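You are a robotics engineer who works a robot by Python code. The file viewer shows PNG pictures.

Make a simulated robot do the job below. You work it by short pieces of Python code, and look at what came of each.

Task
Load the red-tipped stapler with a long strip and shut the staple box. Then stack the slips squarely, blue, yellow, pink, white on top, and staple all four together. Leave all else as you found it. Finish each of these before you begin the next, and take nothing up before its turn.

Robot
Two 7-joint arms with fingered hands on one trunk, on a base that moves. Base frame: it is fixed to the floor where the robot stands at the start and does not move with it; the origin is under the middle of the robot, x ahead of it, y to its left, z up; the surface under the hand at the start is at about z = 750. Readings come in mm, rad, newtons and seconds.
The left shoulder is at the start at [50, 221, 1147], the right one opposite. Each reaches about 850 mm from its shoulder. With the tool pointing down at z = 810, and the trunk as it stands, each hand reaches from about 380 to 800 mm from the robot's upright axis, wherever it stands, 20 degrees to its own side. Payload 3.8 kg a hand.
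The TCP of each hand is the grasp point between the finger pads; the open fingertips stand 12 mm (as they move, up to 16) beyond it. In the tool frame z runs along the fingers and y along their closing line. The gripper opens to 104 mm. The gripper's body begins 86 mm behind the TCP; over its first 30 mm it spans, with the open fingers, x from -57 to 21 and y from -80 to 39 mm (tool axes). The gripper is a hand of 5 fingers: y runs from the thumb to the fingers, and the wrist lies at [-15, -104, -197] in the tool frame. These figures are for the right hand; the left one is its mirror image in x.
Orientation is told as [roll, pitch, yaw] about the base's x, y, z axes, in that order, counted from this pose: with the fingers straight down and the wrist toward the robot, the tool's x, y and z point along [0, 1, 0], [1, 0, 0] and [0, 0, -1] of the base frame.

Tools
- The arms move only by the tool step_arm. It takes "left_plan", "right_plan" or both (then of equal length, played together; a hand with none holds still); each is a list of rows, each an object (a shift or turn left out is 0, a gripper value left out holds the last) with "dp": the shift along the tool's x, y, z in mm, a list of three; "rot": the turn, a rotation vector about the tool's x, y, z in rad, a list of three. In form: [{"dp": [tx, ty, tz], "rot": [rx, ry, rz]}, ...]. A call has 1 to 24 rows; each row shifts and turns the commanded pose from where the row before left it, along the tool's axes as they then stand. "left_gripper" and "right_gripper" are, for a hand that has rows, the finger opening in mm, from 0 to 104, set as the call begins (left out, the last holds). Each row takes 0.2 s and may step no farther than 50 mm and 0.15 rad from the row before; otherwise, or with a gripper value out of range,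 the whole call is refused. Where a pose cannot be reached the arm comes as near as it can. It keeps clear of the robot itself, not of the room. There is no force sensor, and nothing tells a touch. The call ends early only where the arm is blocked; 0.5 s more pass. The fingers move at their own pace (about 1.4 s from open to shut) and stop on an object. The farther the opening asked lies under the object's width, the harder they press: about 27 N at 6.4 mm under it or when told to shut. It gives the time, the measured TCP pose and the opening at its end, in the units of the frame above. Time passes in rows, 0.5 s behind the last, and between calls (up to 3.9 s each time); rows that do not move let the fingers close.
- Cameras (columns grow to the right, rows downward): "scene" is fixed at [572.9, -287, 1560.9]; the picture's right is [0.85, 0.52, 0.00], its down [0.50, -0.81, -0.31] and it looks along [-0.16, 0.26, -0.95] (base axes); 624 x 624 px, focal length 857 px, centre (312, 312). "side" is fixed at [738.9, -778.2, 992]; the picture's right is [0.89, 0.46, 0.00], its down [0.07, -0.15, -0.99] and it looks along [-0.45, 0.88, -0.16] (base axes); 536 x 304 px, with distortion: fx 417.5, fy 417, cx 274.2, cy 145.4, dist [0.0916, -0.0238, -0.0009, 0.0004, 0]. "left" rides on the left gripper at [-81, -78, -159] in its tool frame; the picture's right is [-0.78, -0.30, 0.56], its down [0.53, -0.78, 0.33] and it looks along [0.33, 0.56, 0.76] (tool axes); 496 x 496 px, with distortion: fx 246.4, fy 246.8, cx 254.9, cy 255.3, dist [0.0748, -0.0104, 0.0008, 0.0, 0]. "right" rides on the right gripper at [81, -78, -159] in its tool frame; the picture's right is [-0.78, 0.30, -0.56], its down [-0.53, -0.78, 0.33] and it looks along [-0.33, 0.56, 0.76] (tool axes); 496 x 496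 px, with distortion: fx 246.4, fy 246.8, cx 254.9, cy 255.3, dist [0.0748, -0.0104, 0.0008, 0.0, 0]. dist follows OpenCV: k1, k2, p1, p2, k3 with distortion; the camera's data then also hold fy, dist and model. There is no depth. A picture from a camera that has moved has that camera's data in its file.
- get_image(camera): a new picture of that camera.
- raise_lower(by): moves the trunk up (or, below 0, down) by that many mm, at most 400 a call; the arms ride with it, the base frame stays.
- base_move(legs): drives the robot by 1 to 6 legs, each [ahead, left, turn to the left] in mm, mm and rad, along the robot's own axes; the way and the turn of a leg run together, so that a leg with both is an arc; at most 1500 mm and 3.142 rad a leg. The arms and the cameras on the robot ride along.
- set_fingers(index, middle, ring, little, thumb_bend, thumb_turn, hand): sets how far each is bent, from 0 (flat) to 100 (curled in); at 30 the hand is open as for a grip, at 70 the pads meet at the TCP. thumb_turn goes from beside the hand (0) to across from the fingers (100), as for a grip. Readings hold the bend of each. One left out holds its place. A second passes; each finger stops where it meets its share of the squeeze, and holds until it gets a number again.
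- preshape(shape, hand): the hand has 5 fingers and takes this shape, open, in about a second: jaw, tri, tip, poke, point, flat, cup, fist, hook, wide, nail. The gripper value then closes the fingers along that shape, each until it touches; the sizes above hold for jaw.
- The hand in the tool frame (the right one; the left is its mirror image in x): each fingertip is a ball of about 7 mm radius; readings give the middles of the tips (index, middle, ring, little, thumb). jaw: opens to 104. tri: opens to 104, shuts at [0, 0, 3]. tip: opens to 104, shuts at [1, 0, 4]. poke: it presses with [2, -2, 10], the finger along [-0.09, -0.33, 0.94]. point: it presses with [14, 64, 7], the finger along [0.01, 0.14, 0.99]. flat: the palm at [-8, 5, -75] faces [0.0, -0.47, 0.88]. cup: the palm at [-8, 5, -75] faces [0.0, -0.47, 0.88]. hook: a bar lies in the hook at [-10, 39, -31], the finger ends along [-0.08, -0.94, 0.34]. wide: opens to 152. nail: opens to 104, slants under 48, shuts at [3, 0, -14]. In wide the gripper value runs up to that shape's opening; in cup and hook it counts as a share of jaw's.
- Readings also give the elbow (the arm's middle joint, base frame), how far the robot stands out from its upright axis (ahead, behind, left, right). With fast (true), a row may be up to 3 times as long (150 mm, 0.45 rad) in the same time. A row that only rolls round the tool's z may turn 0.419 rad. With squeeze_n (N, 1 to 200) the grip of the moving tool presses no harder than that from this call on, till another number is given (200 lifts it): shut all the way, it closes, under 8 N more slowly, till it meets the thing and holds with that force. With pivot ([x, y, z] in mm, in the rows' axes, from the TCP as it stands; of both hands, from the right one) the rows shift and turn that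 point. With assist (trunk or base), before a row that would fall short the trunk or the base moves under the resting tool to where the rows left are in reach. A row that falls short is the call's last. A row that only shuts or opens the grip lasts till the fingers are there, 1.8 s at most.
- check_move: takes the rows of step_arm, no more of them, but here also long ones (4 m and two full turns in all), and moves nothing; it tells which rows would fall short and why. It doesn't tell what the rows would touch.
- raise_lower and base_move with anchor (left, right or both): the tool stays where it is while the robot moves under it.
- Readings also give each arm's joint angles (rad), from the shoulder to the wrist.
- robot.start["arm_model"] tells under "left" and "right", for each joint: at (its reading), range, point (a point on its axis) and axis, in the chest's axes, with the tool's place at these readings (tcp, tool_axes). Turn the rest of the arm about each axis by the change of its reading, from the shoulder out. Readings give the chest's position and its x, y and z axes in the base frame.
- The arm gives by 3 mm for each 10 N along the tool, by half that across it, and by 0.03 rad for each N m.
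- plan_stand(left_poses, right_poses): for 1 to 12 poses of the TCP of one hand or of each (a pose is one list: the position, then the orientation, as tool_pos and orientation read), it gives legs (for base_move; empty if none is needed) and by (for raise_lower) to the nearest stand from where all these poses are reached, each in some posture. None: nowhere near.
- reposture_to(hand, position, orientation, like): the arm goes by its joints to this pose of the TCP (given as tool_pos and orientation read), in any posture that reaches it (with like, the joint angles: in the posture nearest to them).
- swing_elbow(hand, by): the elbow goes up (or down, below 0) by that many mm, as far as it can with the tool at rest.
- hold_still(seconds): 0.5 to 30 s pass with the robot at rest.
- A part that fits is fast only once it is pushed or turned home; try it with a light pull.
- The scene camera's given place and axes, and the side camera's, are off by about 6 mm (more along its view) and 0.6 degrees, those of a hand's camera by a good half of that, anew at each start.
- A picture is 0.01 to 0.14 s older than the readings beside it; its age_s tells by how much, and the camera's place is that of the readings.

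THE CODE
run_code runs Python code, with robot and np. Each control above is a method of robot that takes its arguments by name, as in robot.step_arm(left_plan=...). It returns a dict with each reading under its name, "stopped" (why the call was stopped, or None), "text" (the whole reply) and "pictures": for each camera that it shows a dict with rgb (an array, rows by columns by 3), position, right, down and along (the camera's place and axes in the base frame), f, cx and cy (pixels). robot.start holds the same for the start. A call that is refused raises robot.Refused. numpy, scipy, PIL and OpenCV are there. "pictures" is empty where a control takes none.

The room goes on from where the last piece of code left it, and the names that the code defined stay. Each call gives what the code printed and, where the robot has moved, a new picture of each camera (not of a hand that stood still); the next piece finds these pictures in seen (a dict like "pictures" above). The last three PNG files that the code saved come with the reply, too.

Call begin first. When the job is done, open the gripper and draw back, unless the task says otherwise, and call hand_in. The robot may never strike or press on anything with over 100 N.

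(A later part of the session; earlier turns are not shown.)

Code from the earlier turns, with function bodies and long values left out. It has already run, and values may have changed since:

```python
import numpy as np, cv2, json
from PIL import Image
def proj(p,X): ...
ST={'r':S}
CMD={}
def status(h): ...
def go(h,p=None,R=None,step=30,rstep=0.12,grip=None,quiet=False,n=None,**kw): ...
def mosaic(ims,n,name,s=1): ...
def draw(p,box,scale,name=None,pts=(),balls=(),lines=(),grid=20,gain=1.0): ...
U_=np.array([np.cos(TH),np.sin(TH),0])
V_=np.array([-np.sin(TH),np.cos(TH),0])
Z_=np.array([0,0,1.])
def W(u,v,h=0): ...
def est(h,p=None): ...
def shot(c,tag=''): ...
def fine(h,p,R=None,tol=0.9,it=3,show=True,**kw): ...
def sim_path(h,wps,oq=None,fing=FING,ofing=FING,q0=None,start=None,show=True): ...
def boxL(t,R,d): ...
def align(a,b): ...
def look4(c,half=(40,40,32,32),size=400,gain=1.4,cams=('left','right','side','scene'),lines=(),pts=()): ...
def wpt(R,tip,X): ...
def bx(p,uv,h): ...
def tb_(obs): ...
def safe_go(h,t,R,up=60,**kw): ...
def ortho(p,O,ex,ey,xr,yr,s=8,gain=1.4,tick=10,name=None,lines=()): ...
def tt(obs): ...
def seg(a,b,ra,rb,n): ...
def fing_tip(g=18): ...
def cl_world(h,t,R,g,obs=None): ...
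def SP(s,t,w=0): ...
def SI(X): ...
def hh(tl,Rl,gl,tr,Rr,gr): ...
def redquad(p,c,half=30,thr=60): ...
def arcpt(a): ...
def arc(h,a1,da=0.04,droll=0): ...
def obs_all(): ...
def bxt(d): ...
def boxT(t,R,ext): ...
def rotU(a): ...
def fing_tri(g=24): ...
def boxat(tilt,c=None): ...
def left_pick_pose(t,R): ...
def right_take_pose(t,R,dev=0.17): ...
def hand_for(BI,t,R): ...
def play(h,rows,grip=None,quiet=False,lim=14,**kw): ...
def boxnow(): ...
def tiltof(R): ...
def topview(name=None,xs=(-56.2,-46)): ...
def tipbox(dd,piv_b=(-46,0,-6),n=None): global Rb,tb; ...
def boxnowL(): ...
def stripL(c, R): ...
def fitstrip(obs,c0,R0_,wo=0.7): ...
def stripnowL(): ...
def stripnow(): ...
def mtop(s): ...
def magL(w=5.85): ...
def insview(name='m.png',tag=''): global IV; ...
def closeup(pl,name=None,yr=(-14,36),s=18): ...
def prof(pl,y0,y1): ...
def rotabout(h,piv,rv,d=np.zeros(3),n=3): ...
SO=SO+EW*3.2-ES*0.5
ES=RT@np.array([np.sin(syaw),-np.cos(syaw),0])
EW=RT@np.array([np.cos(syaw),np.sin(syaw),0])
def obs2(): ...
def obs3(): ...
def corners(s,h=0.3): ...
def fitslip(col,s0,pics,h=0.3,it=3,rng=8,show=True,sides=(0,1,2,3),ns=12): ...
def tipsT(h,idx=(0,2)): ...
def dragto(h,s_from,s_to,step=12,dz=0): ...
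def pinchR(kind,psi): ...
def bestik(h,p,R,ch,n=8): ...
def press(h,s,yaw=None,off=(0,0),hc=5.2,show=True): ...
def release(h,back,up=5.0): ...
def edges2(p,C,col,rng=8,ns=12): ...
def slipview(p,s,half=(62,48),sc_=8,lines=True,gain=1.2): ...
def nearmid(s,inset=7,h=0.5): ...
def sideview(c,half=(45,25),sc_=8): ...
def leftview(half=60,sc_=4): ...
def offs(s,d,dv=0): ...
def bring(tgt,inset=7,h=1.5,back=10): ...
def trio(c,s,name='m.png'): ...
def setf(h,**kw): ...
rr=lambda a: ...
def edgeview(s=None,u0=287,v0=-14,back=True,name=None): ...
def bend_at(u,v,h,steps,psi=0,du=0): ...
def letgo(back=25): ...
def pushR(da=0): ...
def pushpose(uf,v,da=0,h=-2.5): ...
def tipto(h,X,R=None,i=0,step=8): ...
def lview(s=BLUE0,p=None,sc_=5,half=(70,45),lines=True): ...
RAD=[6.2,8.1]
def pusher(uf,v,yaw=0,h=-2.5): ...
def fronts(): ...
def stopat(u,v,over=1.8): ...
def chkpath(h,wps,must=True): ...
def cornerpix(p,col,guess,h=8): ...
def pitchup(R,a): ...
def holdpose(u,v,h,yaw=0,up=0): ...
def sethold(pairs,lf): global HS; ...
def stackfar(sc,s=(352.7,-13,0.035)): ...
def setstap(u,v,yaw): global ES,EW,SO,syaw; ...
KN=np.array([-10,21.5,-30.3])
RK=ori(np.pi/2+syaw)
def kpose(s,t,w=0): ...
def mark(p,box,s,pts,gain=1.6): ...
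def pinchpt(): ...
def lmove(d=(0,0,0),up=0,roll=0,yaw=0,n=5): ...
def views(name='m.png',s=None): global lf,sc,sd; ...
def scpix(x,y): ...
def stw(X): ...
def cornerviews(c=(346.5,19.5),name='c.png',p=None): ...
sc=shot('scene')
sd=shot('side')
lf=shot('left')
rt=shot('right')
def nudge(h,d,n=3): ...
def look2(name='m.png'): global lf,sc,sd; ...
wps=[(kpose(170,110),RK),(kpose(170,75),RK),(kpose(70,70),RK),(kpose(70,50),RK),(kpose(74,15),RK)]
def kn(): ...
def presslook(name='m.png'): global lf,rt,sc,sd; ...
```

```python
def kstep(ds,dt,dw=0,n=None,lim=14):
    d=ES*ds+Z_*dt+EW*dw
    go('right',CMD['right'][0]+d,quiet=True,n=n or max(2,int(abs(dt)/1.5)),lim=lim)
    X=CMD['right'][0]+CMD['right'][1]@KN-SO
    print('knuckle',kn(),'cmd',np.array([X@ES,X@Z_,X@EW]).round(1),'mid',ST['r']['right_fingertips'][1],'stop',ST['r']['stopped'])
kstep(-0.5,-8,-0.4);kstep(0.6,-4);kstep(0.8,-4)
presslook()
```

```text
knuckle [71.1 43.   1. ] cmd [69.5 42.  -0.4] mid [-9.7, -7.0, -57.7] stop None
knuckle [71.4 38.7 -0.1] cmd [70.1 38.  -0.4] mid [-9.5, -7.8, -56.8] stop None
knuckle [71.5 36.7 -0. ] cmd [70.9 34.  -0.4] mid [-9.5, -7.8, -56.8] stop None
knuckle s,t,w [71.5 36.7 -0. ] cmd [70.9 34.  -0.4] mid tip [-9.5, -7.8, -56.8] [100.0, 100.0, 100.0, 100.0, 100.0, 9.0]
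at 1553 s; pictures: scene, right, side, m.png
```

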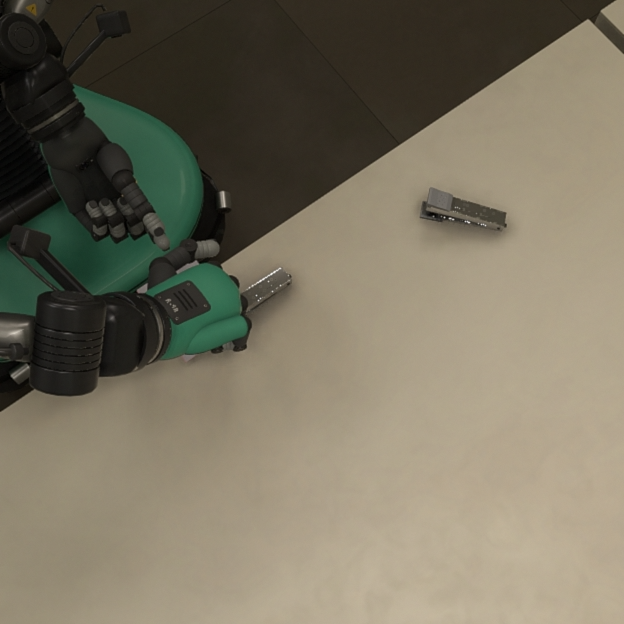

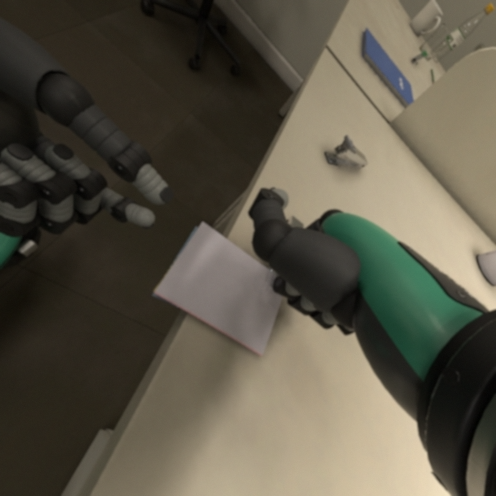

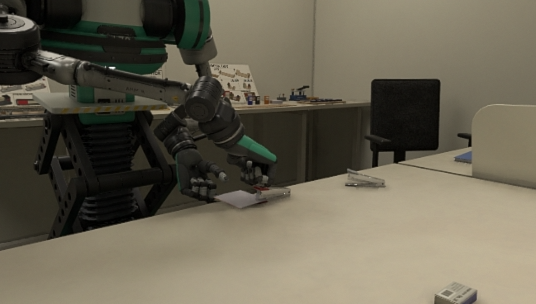

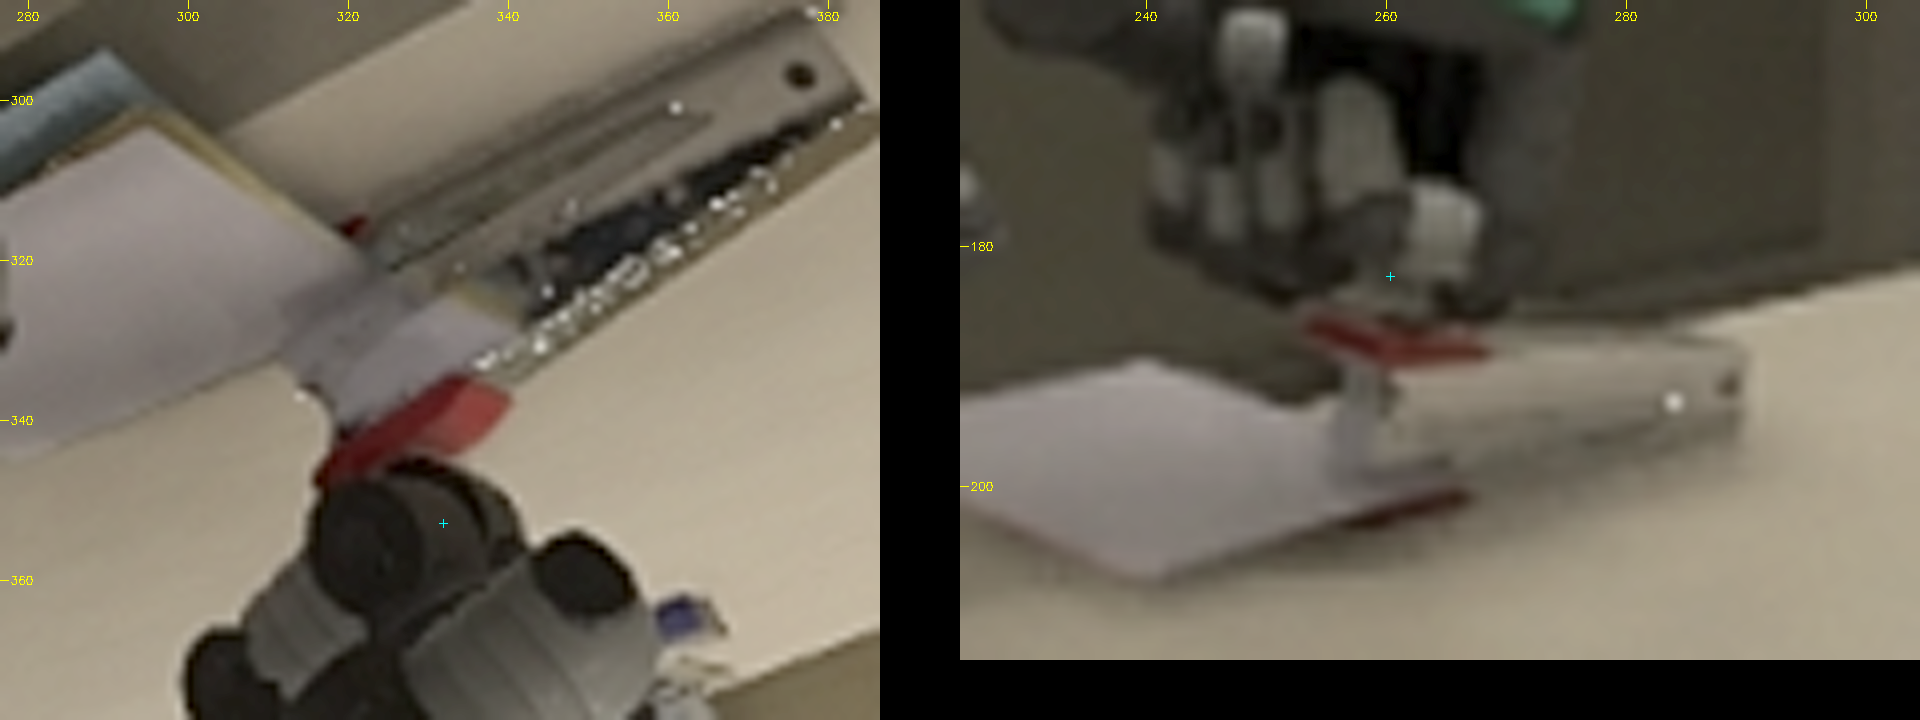

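```python
kstep(0.6,-4);kstep(0.6,-4)
presslook()
```

```text
knuckle [72.6 34.   0.2] cmd [71.5 30.  -0.4] mid [-8.4, -5.0, -58.6] stop None
knuckle [72.5 31.4 -0.3] cmd [72.1 26.  -0.4] mid [-7.7, -5.0, -58.9] stop None
knuckle s,t,w [72.5 31.4 -0.3] cmd [72.1 26.  -0.4] mid tip [-7.7, -5.0, -58.9] [100.0, 100.0, 100.0, 100.0, 100.0, 9.0]
at 1554 s; pictures: scene, right, side, m.png
```

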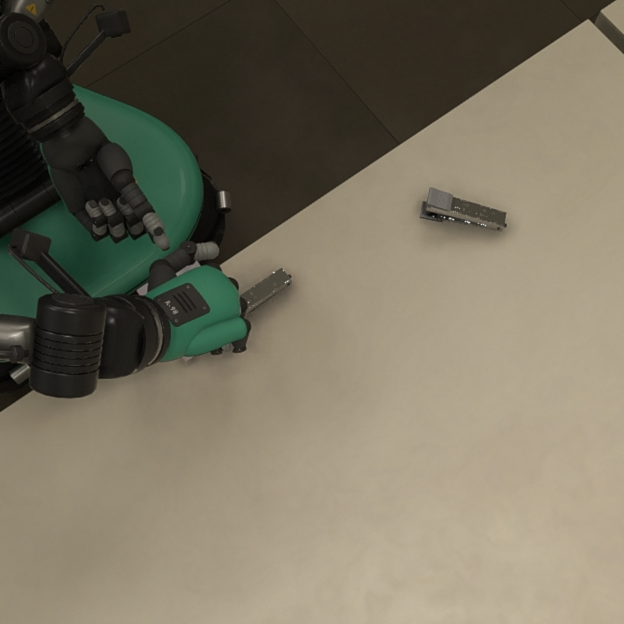

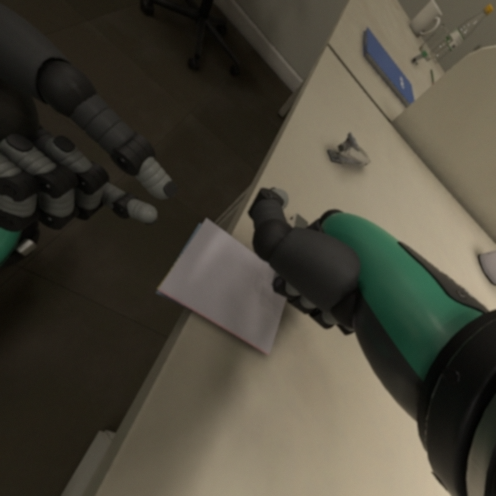

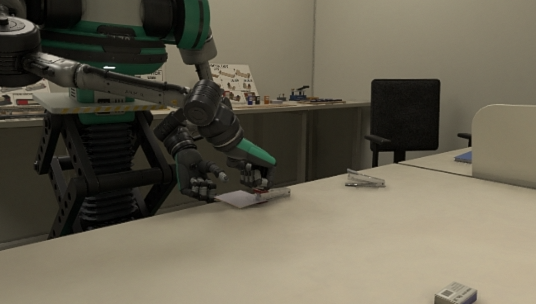

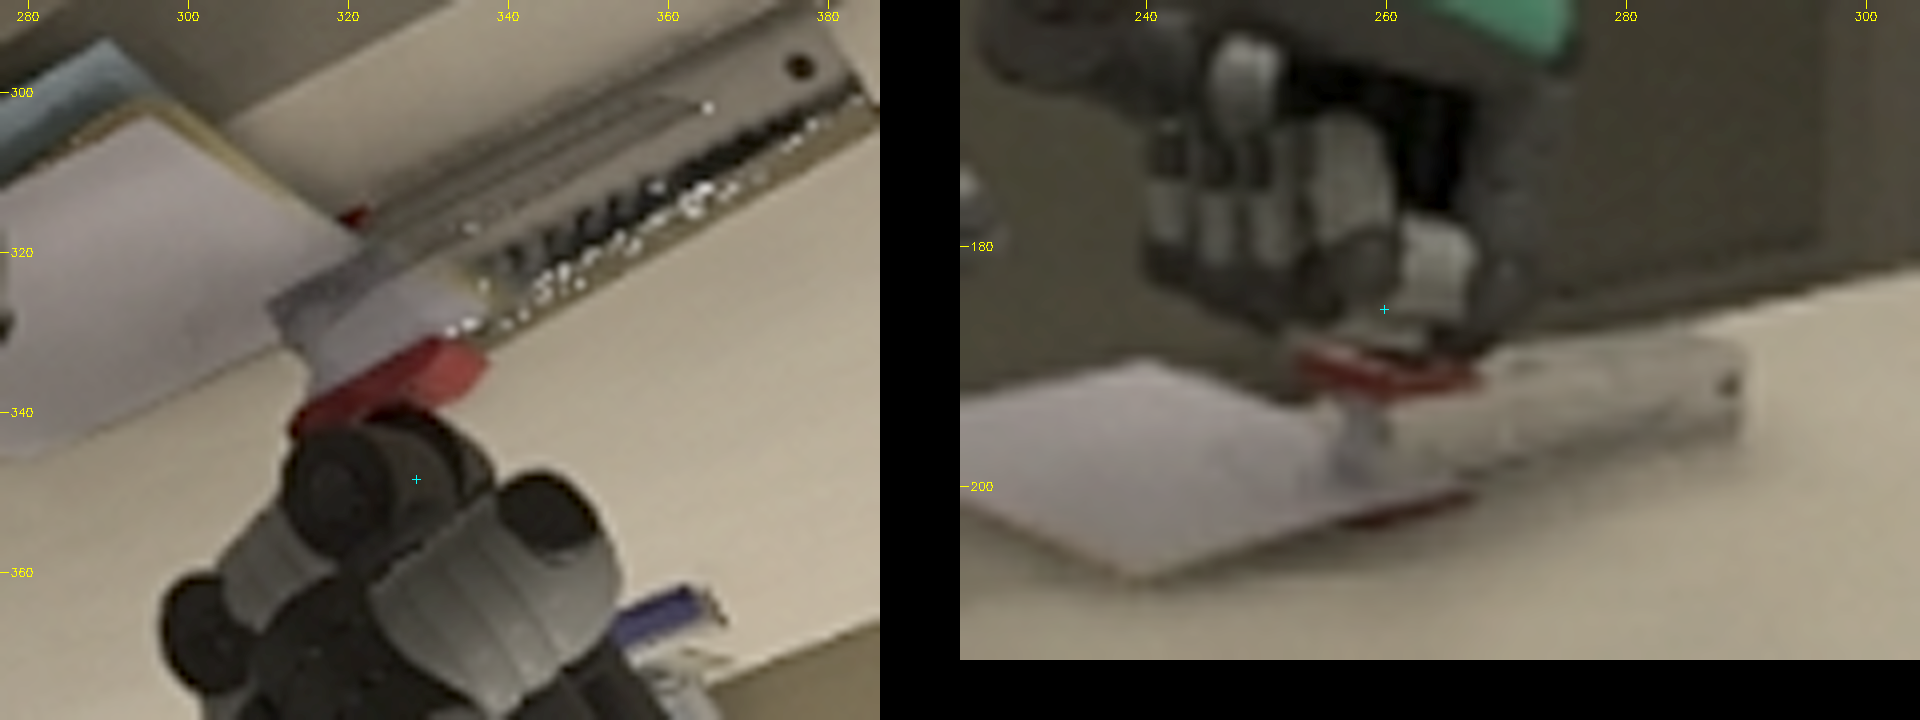

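```python
for k in range(3): kstep(0.3,-3,lim=22)
presslook();status('right')
```

```text
knuckle [71.9 31.4 -0.2] cmd [72.4 23.  -0.4] mid [-8.0, -6.6, -58.5] stop None
knuckle [70.6 29.8  0.5] cmd [72.7 20.  -0.4] mid [-8.9, -9.1, -57.7] stop None
knuckle [70.8 29.2  1.2] cmd [73.  17.  -0.4] mid [-10.6, -10.3, -55.4] stop None
knuckle s,t,w [70.7 29.4  0.7] cmd [73.  17.  -0.4] mid tip [-10.6, -10.3, -55.4] [100.0, 99.0, 100.0, 100.0, 100.0, 9.0]
right t 1557.4 pos [ 352.6 -118.4  748.1] ori [-0.012 -0.021  1.208] err [ 2.769  1.905 11.9  ] [ 0.015 -0.019 -0.002] gap 44.0 q [ 1.24  0.22 -1.43  1.04  1.71 -0.93 -1.  ] stop None
at 1558 s; pictures: scene, side, m.png
```

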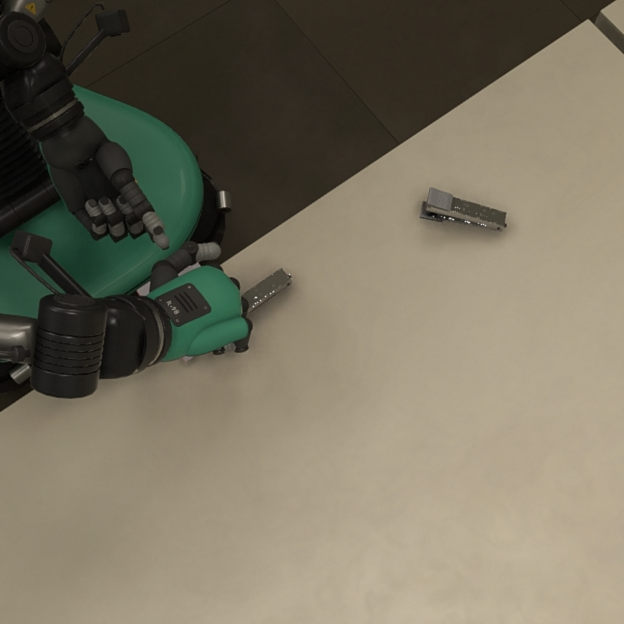

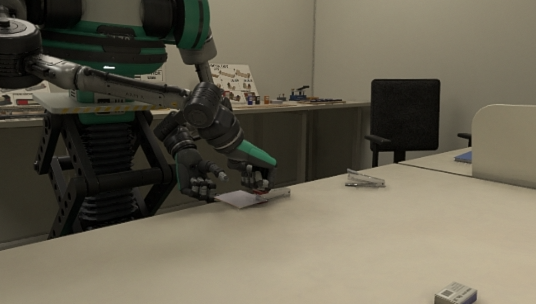

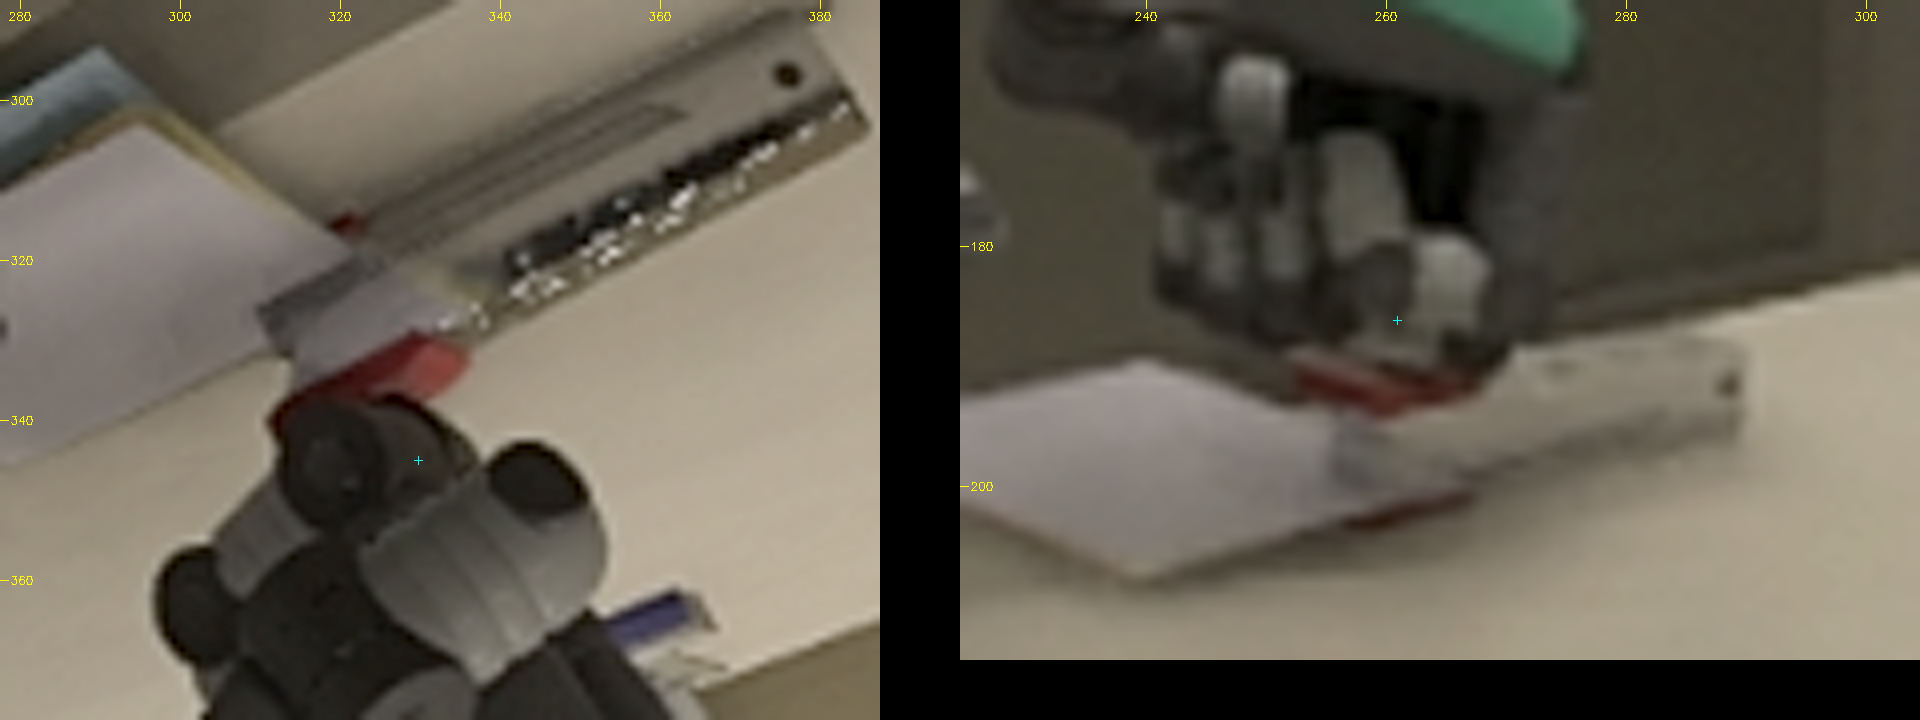

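```python
t0=kn()[1]
for k in range(3):
    kstep(0.4,-2,lim=24)
    if kn()[1]<t0-3: break
presslook();status('right')
```

```text
knuckle [69.9 28.3  1. ] cmd [73.4 15.  -0.4] mid [-10.6, -9.0, -57.7] stop None
knuckle [72.  28.3  2.5] cmd [73.8 13.  -0.4] mid [-11.6, -9.2, -55.0] stop None
knuckle [72.1 28.2  1.5] cmd [74.2 11.  -0.4] mid [-11.0, -8.9, -56.0] stop None
knuckle s,t,w [72.2 28.3  1.5] cmd [74.2 11.  -0.4] mid tip [-11.0, -8.9, -56.0] [100.0, 99.0, 100.0, 100.0, 99.0, 9.0]
right t 1560.6 pos [ 352.2 -119.3  746.9] ori [-0.019 -0.026  1.21 ] err [ 2.792  2.128 16.7  ] [ 0.018 -0.027 -0.001] gap 44.0 q [ 1.23  0.22 -1.42  1.03  1.7  -0.92 -1.02] stop None
at 1561 s; pictures: scene, side, m.png
```

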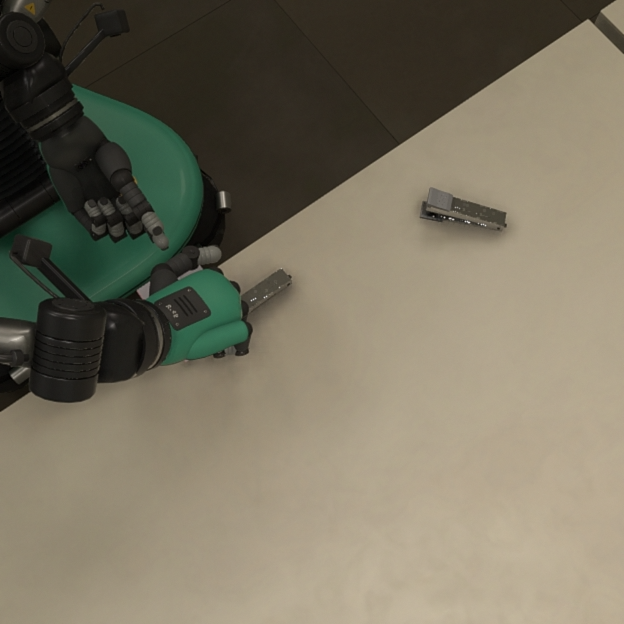

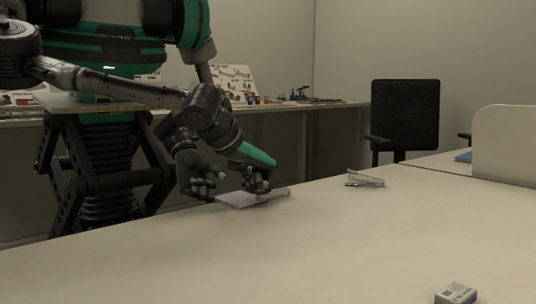

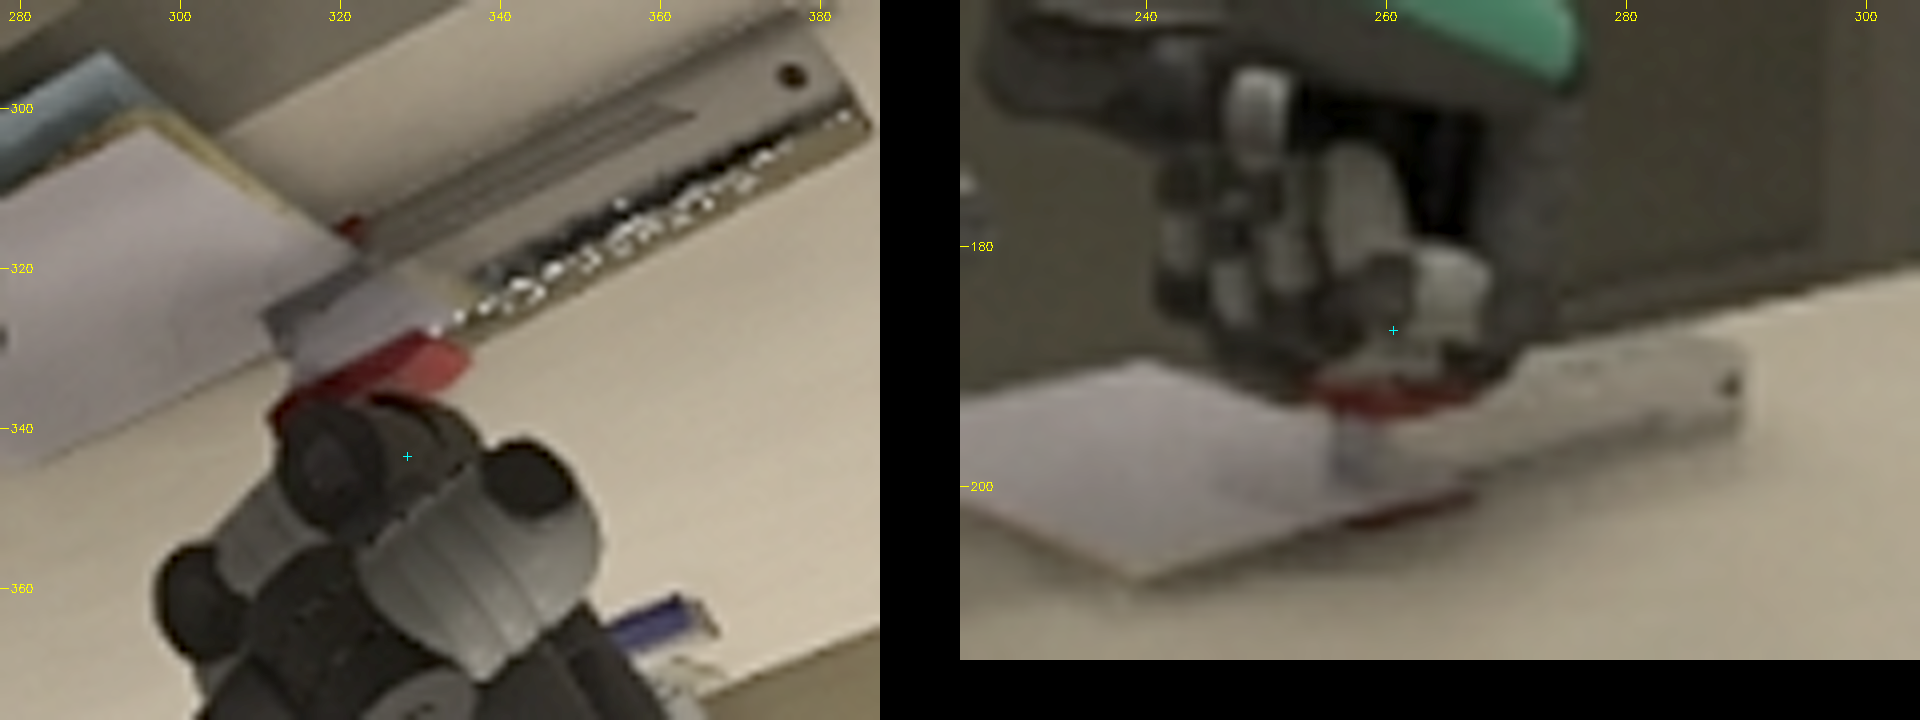

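```python
lf_a=lf
for k in range(2):
    kstep(0.2,-1.6,-0.7,lim=26)
presslook();status('right');print(ST['r']['right_fingertips'])
```

```text
knuckle [69.9 27.2  1.6] cmd [74.4  9.4 -1.1] mid [-9.9, -10.0, -56.4] stop None
knuckle [71.5 26.7  1.3] cmd [74.6  7.8 -1.8] mid [-9.0, -8.3, -56.9] stop None
knuckle s,t,w [70.9 27.1  2.3] cmd [74.6  7.8 -1.8] mid tip [-9.0, -8.3, -56.9] [100.0, 99.0, 100.0, 100.0, 100.0, 9.0]
right t 1562.8 pos [ 352.9 -119.2  744.9] ori [-0.022 -0.031  1.21 ] err [ 4.943  2.109 17.9  ] [ 0.021 -0.032 -0.001] gap 44.0 q [ 1.23  0.22 -1.42  1.04  1.7  -0.92 -1.02] stop None
[[5.5, -5.0, -58.1], [-9.0, -8.3, -56.9], [-24.6, -10.2, -62.4], [-37.3, -10.1, -67.5], [40.1, 43.3, -52.7]]
at 1563 s; pictures: scene, side, m.png
```

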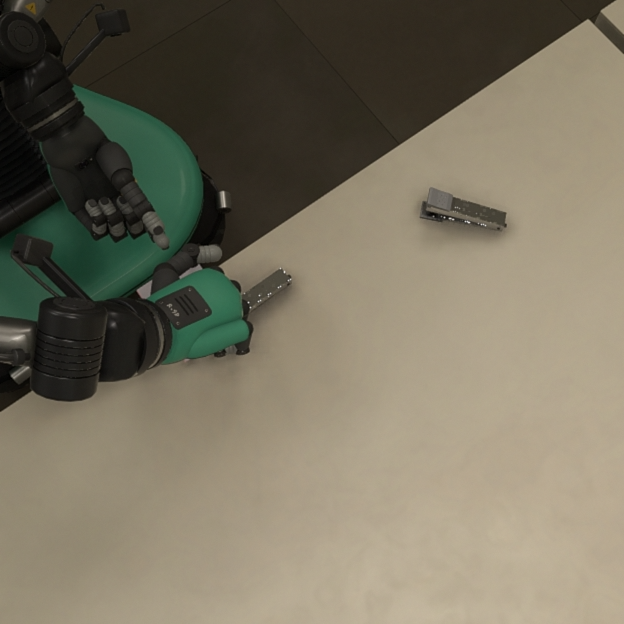

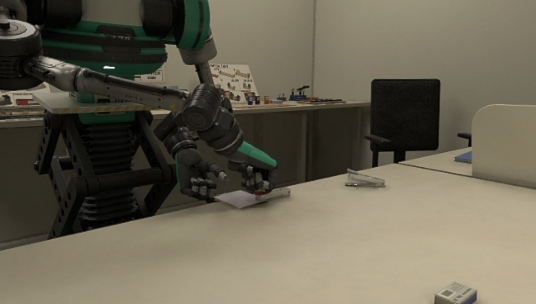

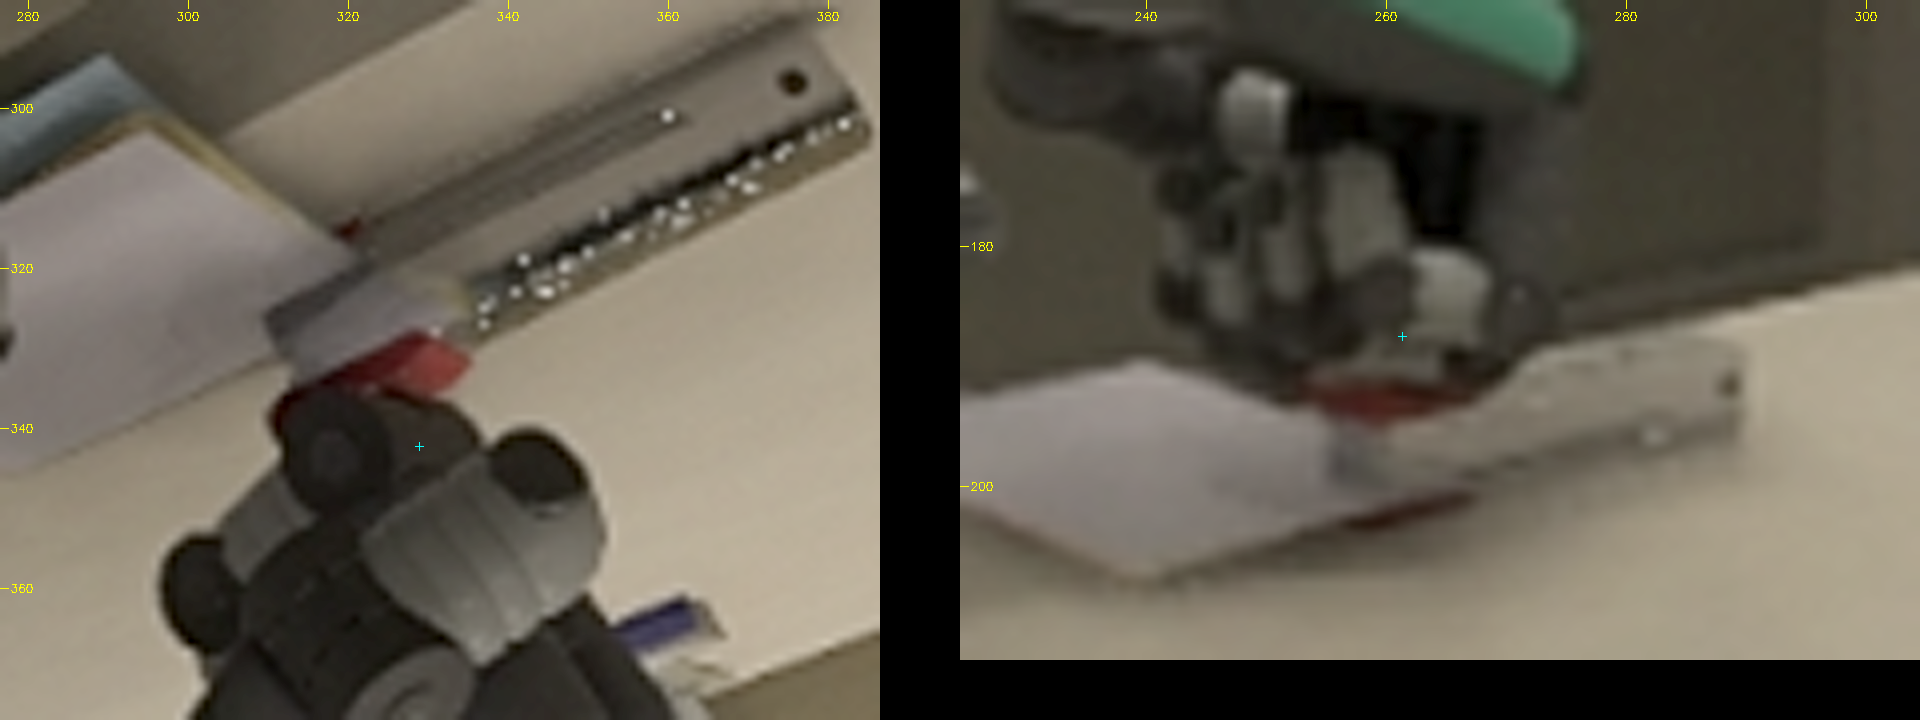

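```python
a=ortho(lf,SP(0,0,-8),ES,Z_,(-8,95),(-5,40),s=14,gain=1.4,tick=5)
b=ortho(sd,SP(0,0,8),ES,Z_,(-8,95),(-5,40),s=14,gain=1.4,tick=5)
mosaic([a,b],1,'m.png')
```

```text
at 1563 s; pictures: m.png
```

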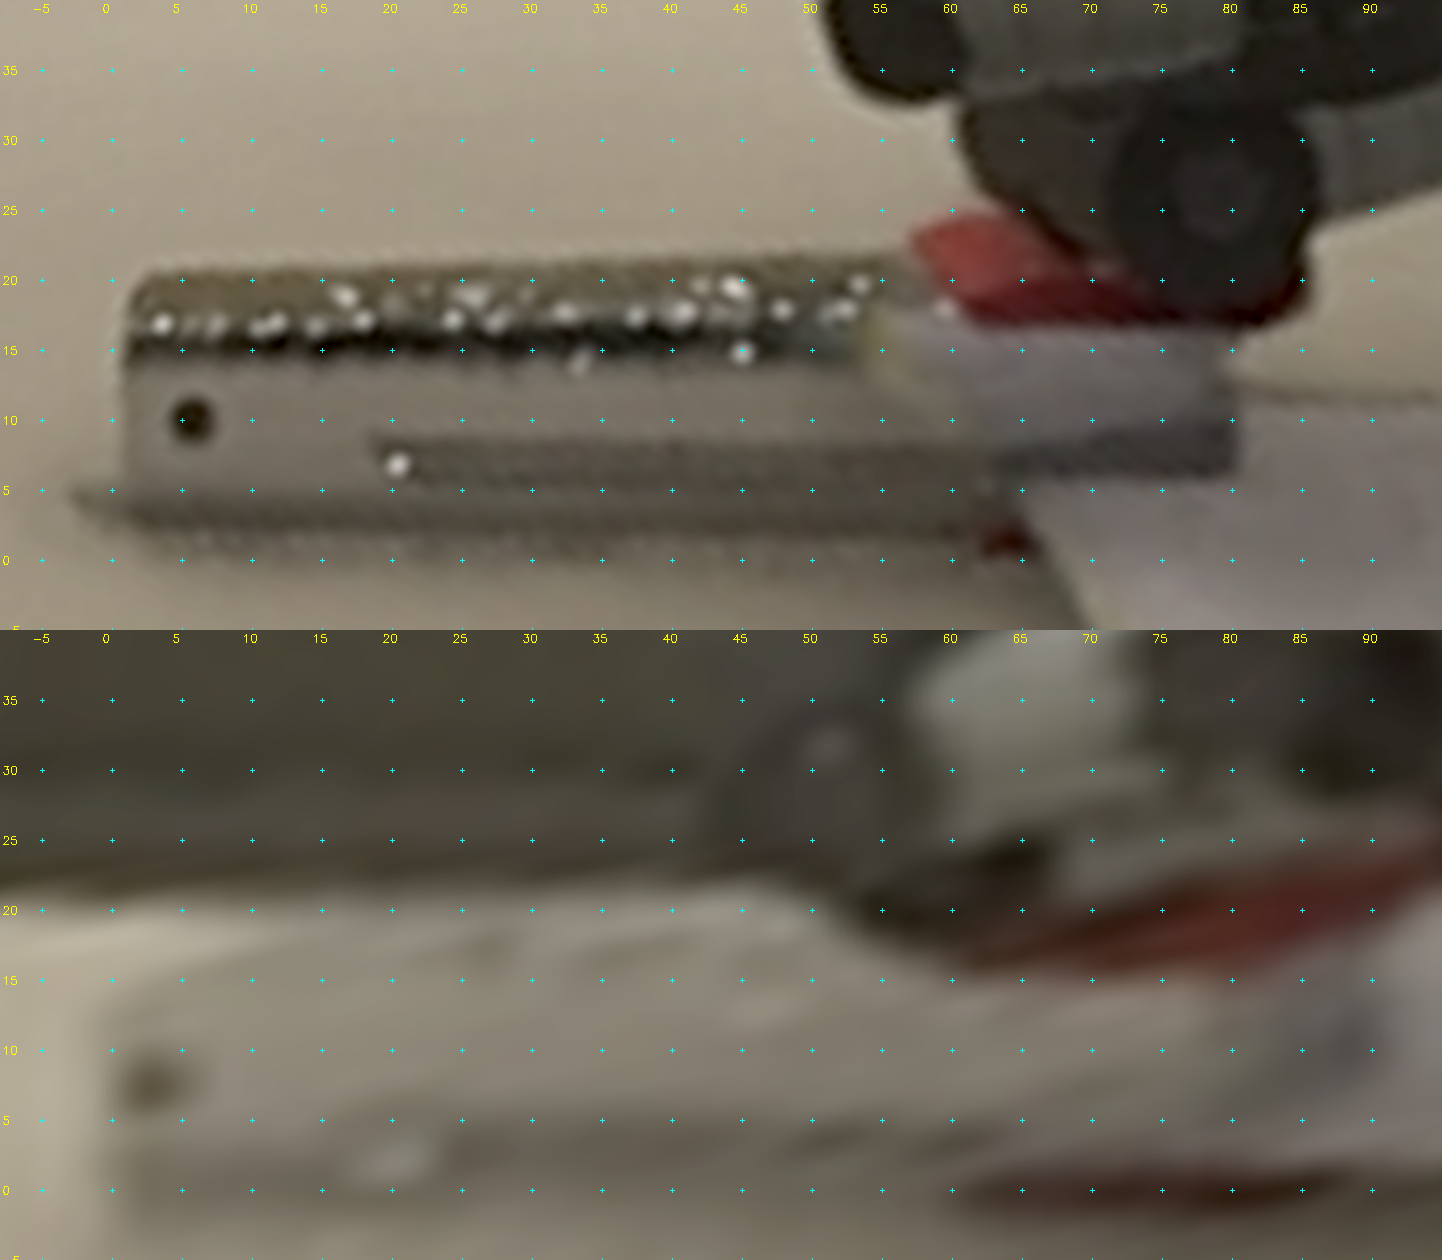

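```python
kstep(-1.0,8,0.8,lim=26);kstep(-1.2,9,0.5,lim=22);kstep(-1.2,8);kstep(-1.2,8);kstep(-0.5,12)
presslook()
go('right',kpose(70,75),RK,quiet=True,step=15);go('right',kpose(200,100),RK,quiet=True,step=25)
sc=cornerviews(name='c.png');lf=shot('left');rt=shot('right')
a=ortho(lf,SP(0,0,-8),ES,Z_,(-8,100),(-10,45),s=14,gain=1.4,tick=5)
Image.fromarray(a).save('a.png')
```

```text
knuckle [71.2 28.  -0.2] cmd [73.6 15.8 -1. ] mid [-9.3, -4.8, -57.9] stop None
knuckle [72.7 28.4  0.9] cmd [72.4 24.8 -0.5] mid [-10.3, -10.1, -58.6] stop None
knuckle [73.  34.8  0.3] cmd [71.2 32.8 -0.5] mid [-10.2, -2.7, -58.6] stop None
knuckle [71.2 40.   0.5] cmd [70.  40.8 -0.5] mid [-9.3, -6.6, -58.0] stop None
knuckle [70.5 52.2 -0.3] cmd [69.5 52.8 -0.5] mid [-9.3, -6.6, -58.0] stop None
knuckle s,t,w [70.5 52.2 -0.3] cmd [69.5 52.8 -0.5] mid tip [-9.3, -6.6, -58.0] [100.0, 100.0, 100.0, 100.0, 98.0, 9.0]
at 1575 s; pictures: scene, right, side, m.png, c.png, a.png
```

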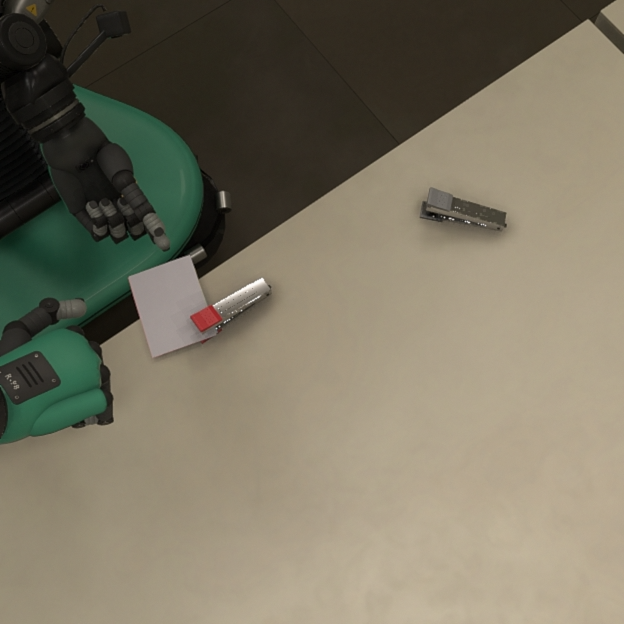

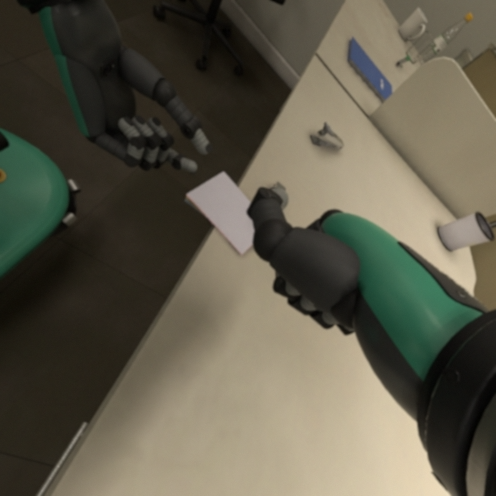

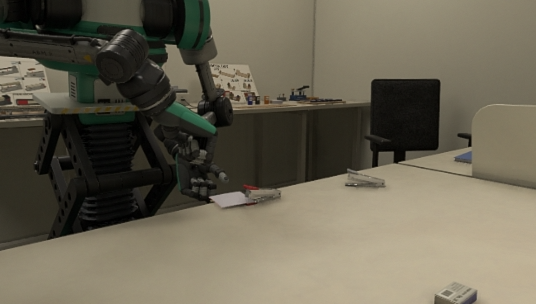

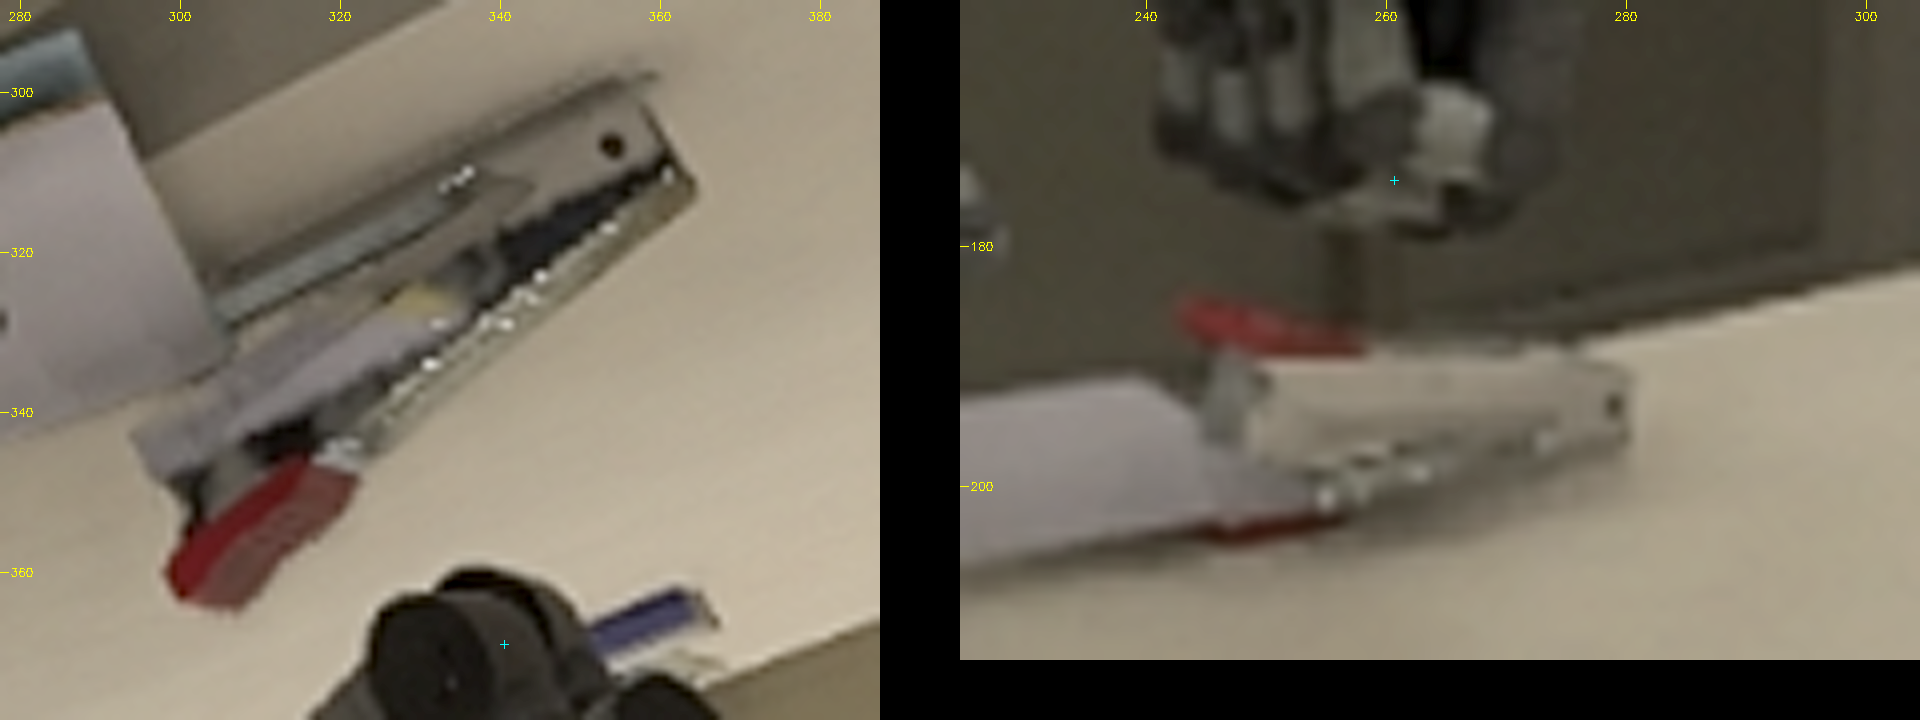

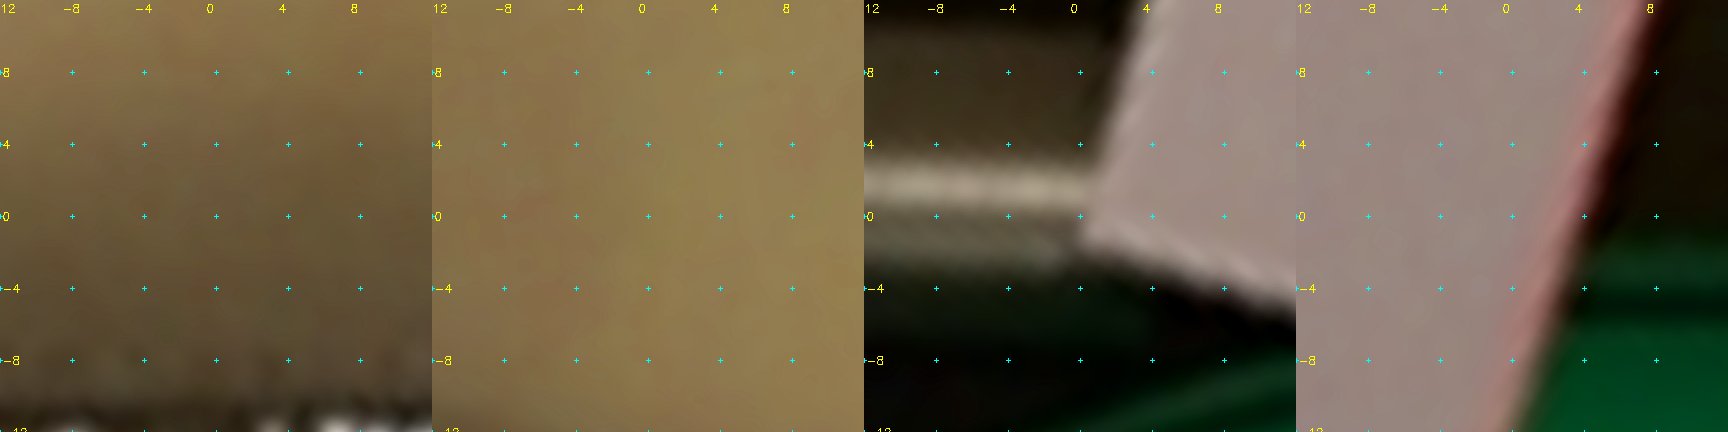

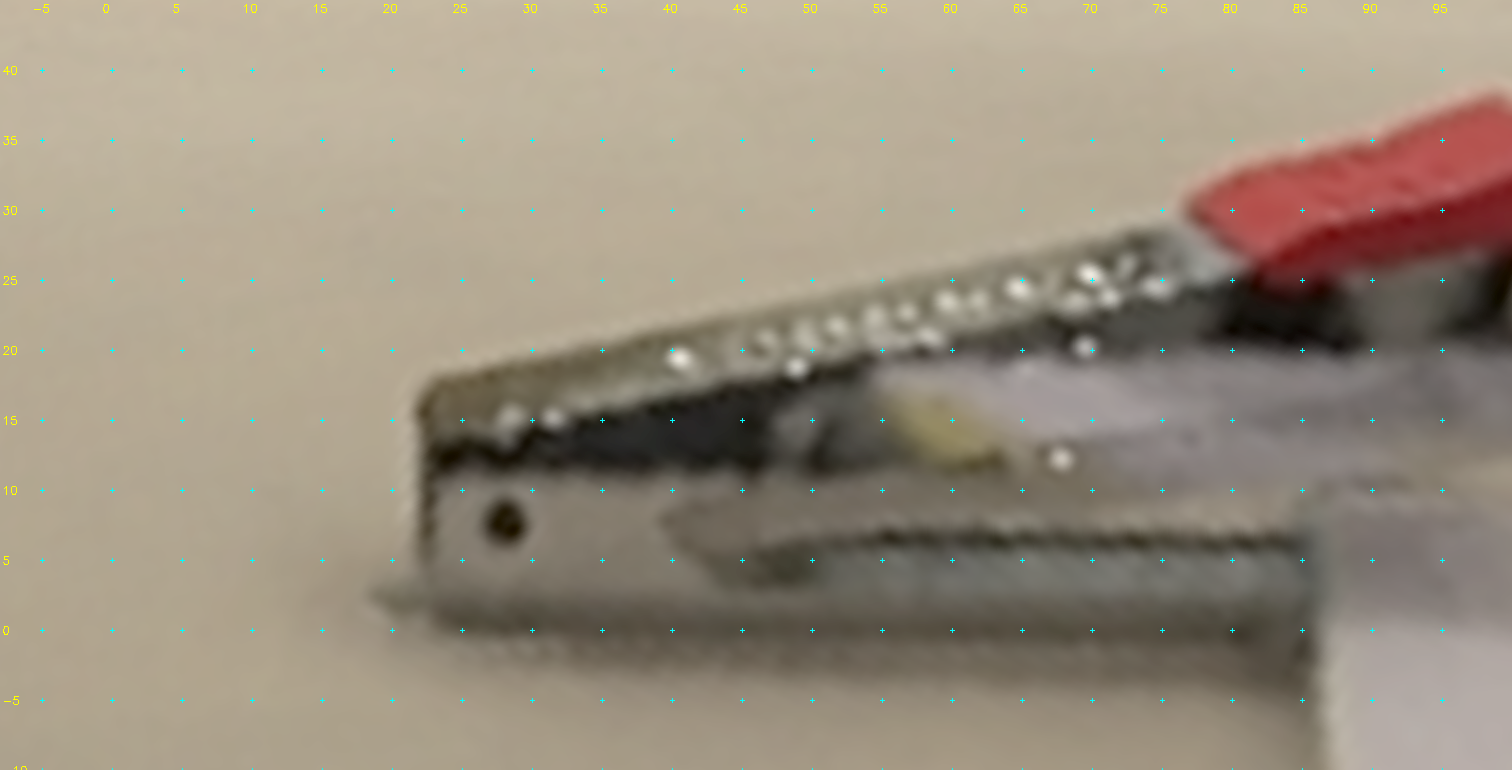

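```python
a=ortho(sc,W(345,20,3),-V_,U_,(-80,70),(-75,55),s=8,gain=1.1,tick=10)
Image.fromarray(a).save('a.png')
b=draw(lf,(235,270,375,380),9,gain=1.4);Image.fromarray(b).save('b.png')
c=draw(rt,(170,150,310,270),8,gain=1.3);Image.fromarray(c).save('c.png')
```

```text
at 1575 s; pictures: a.png, b.png, c.png
```

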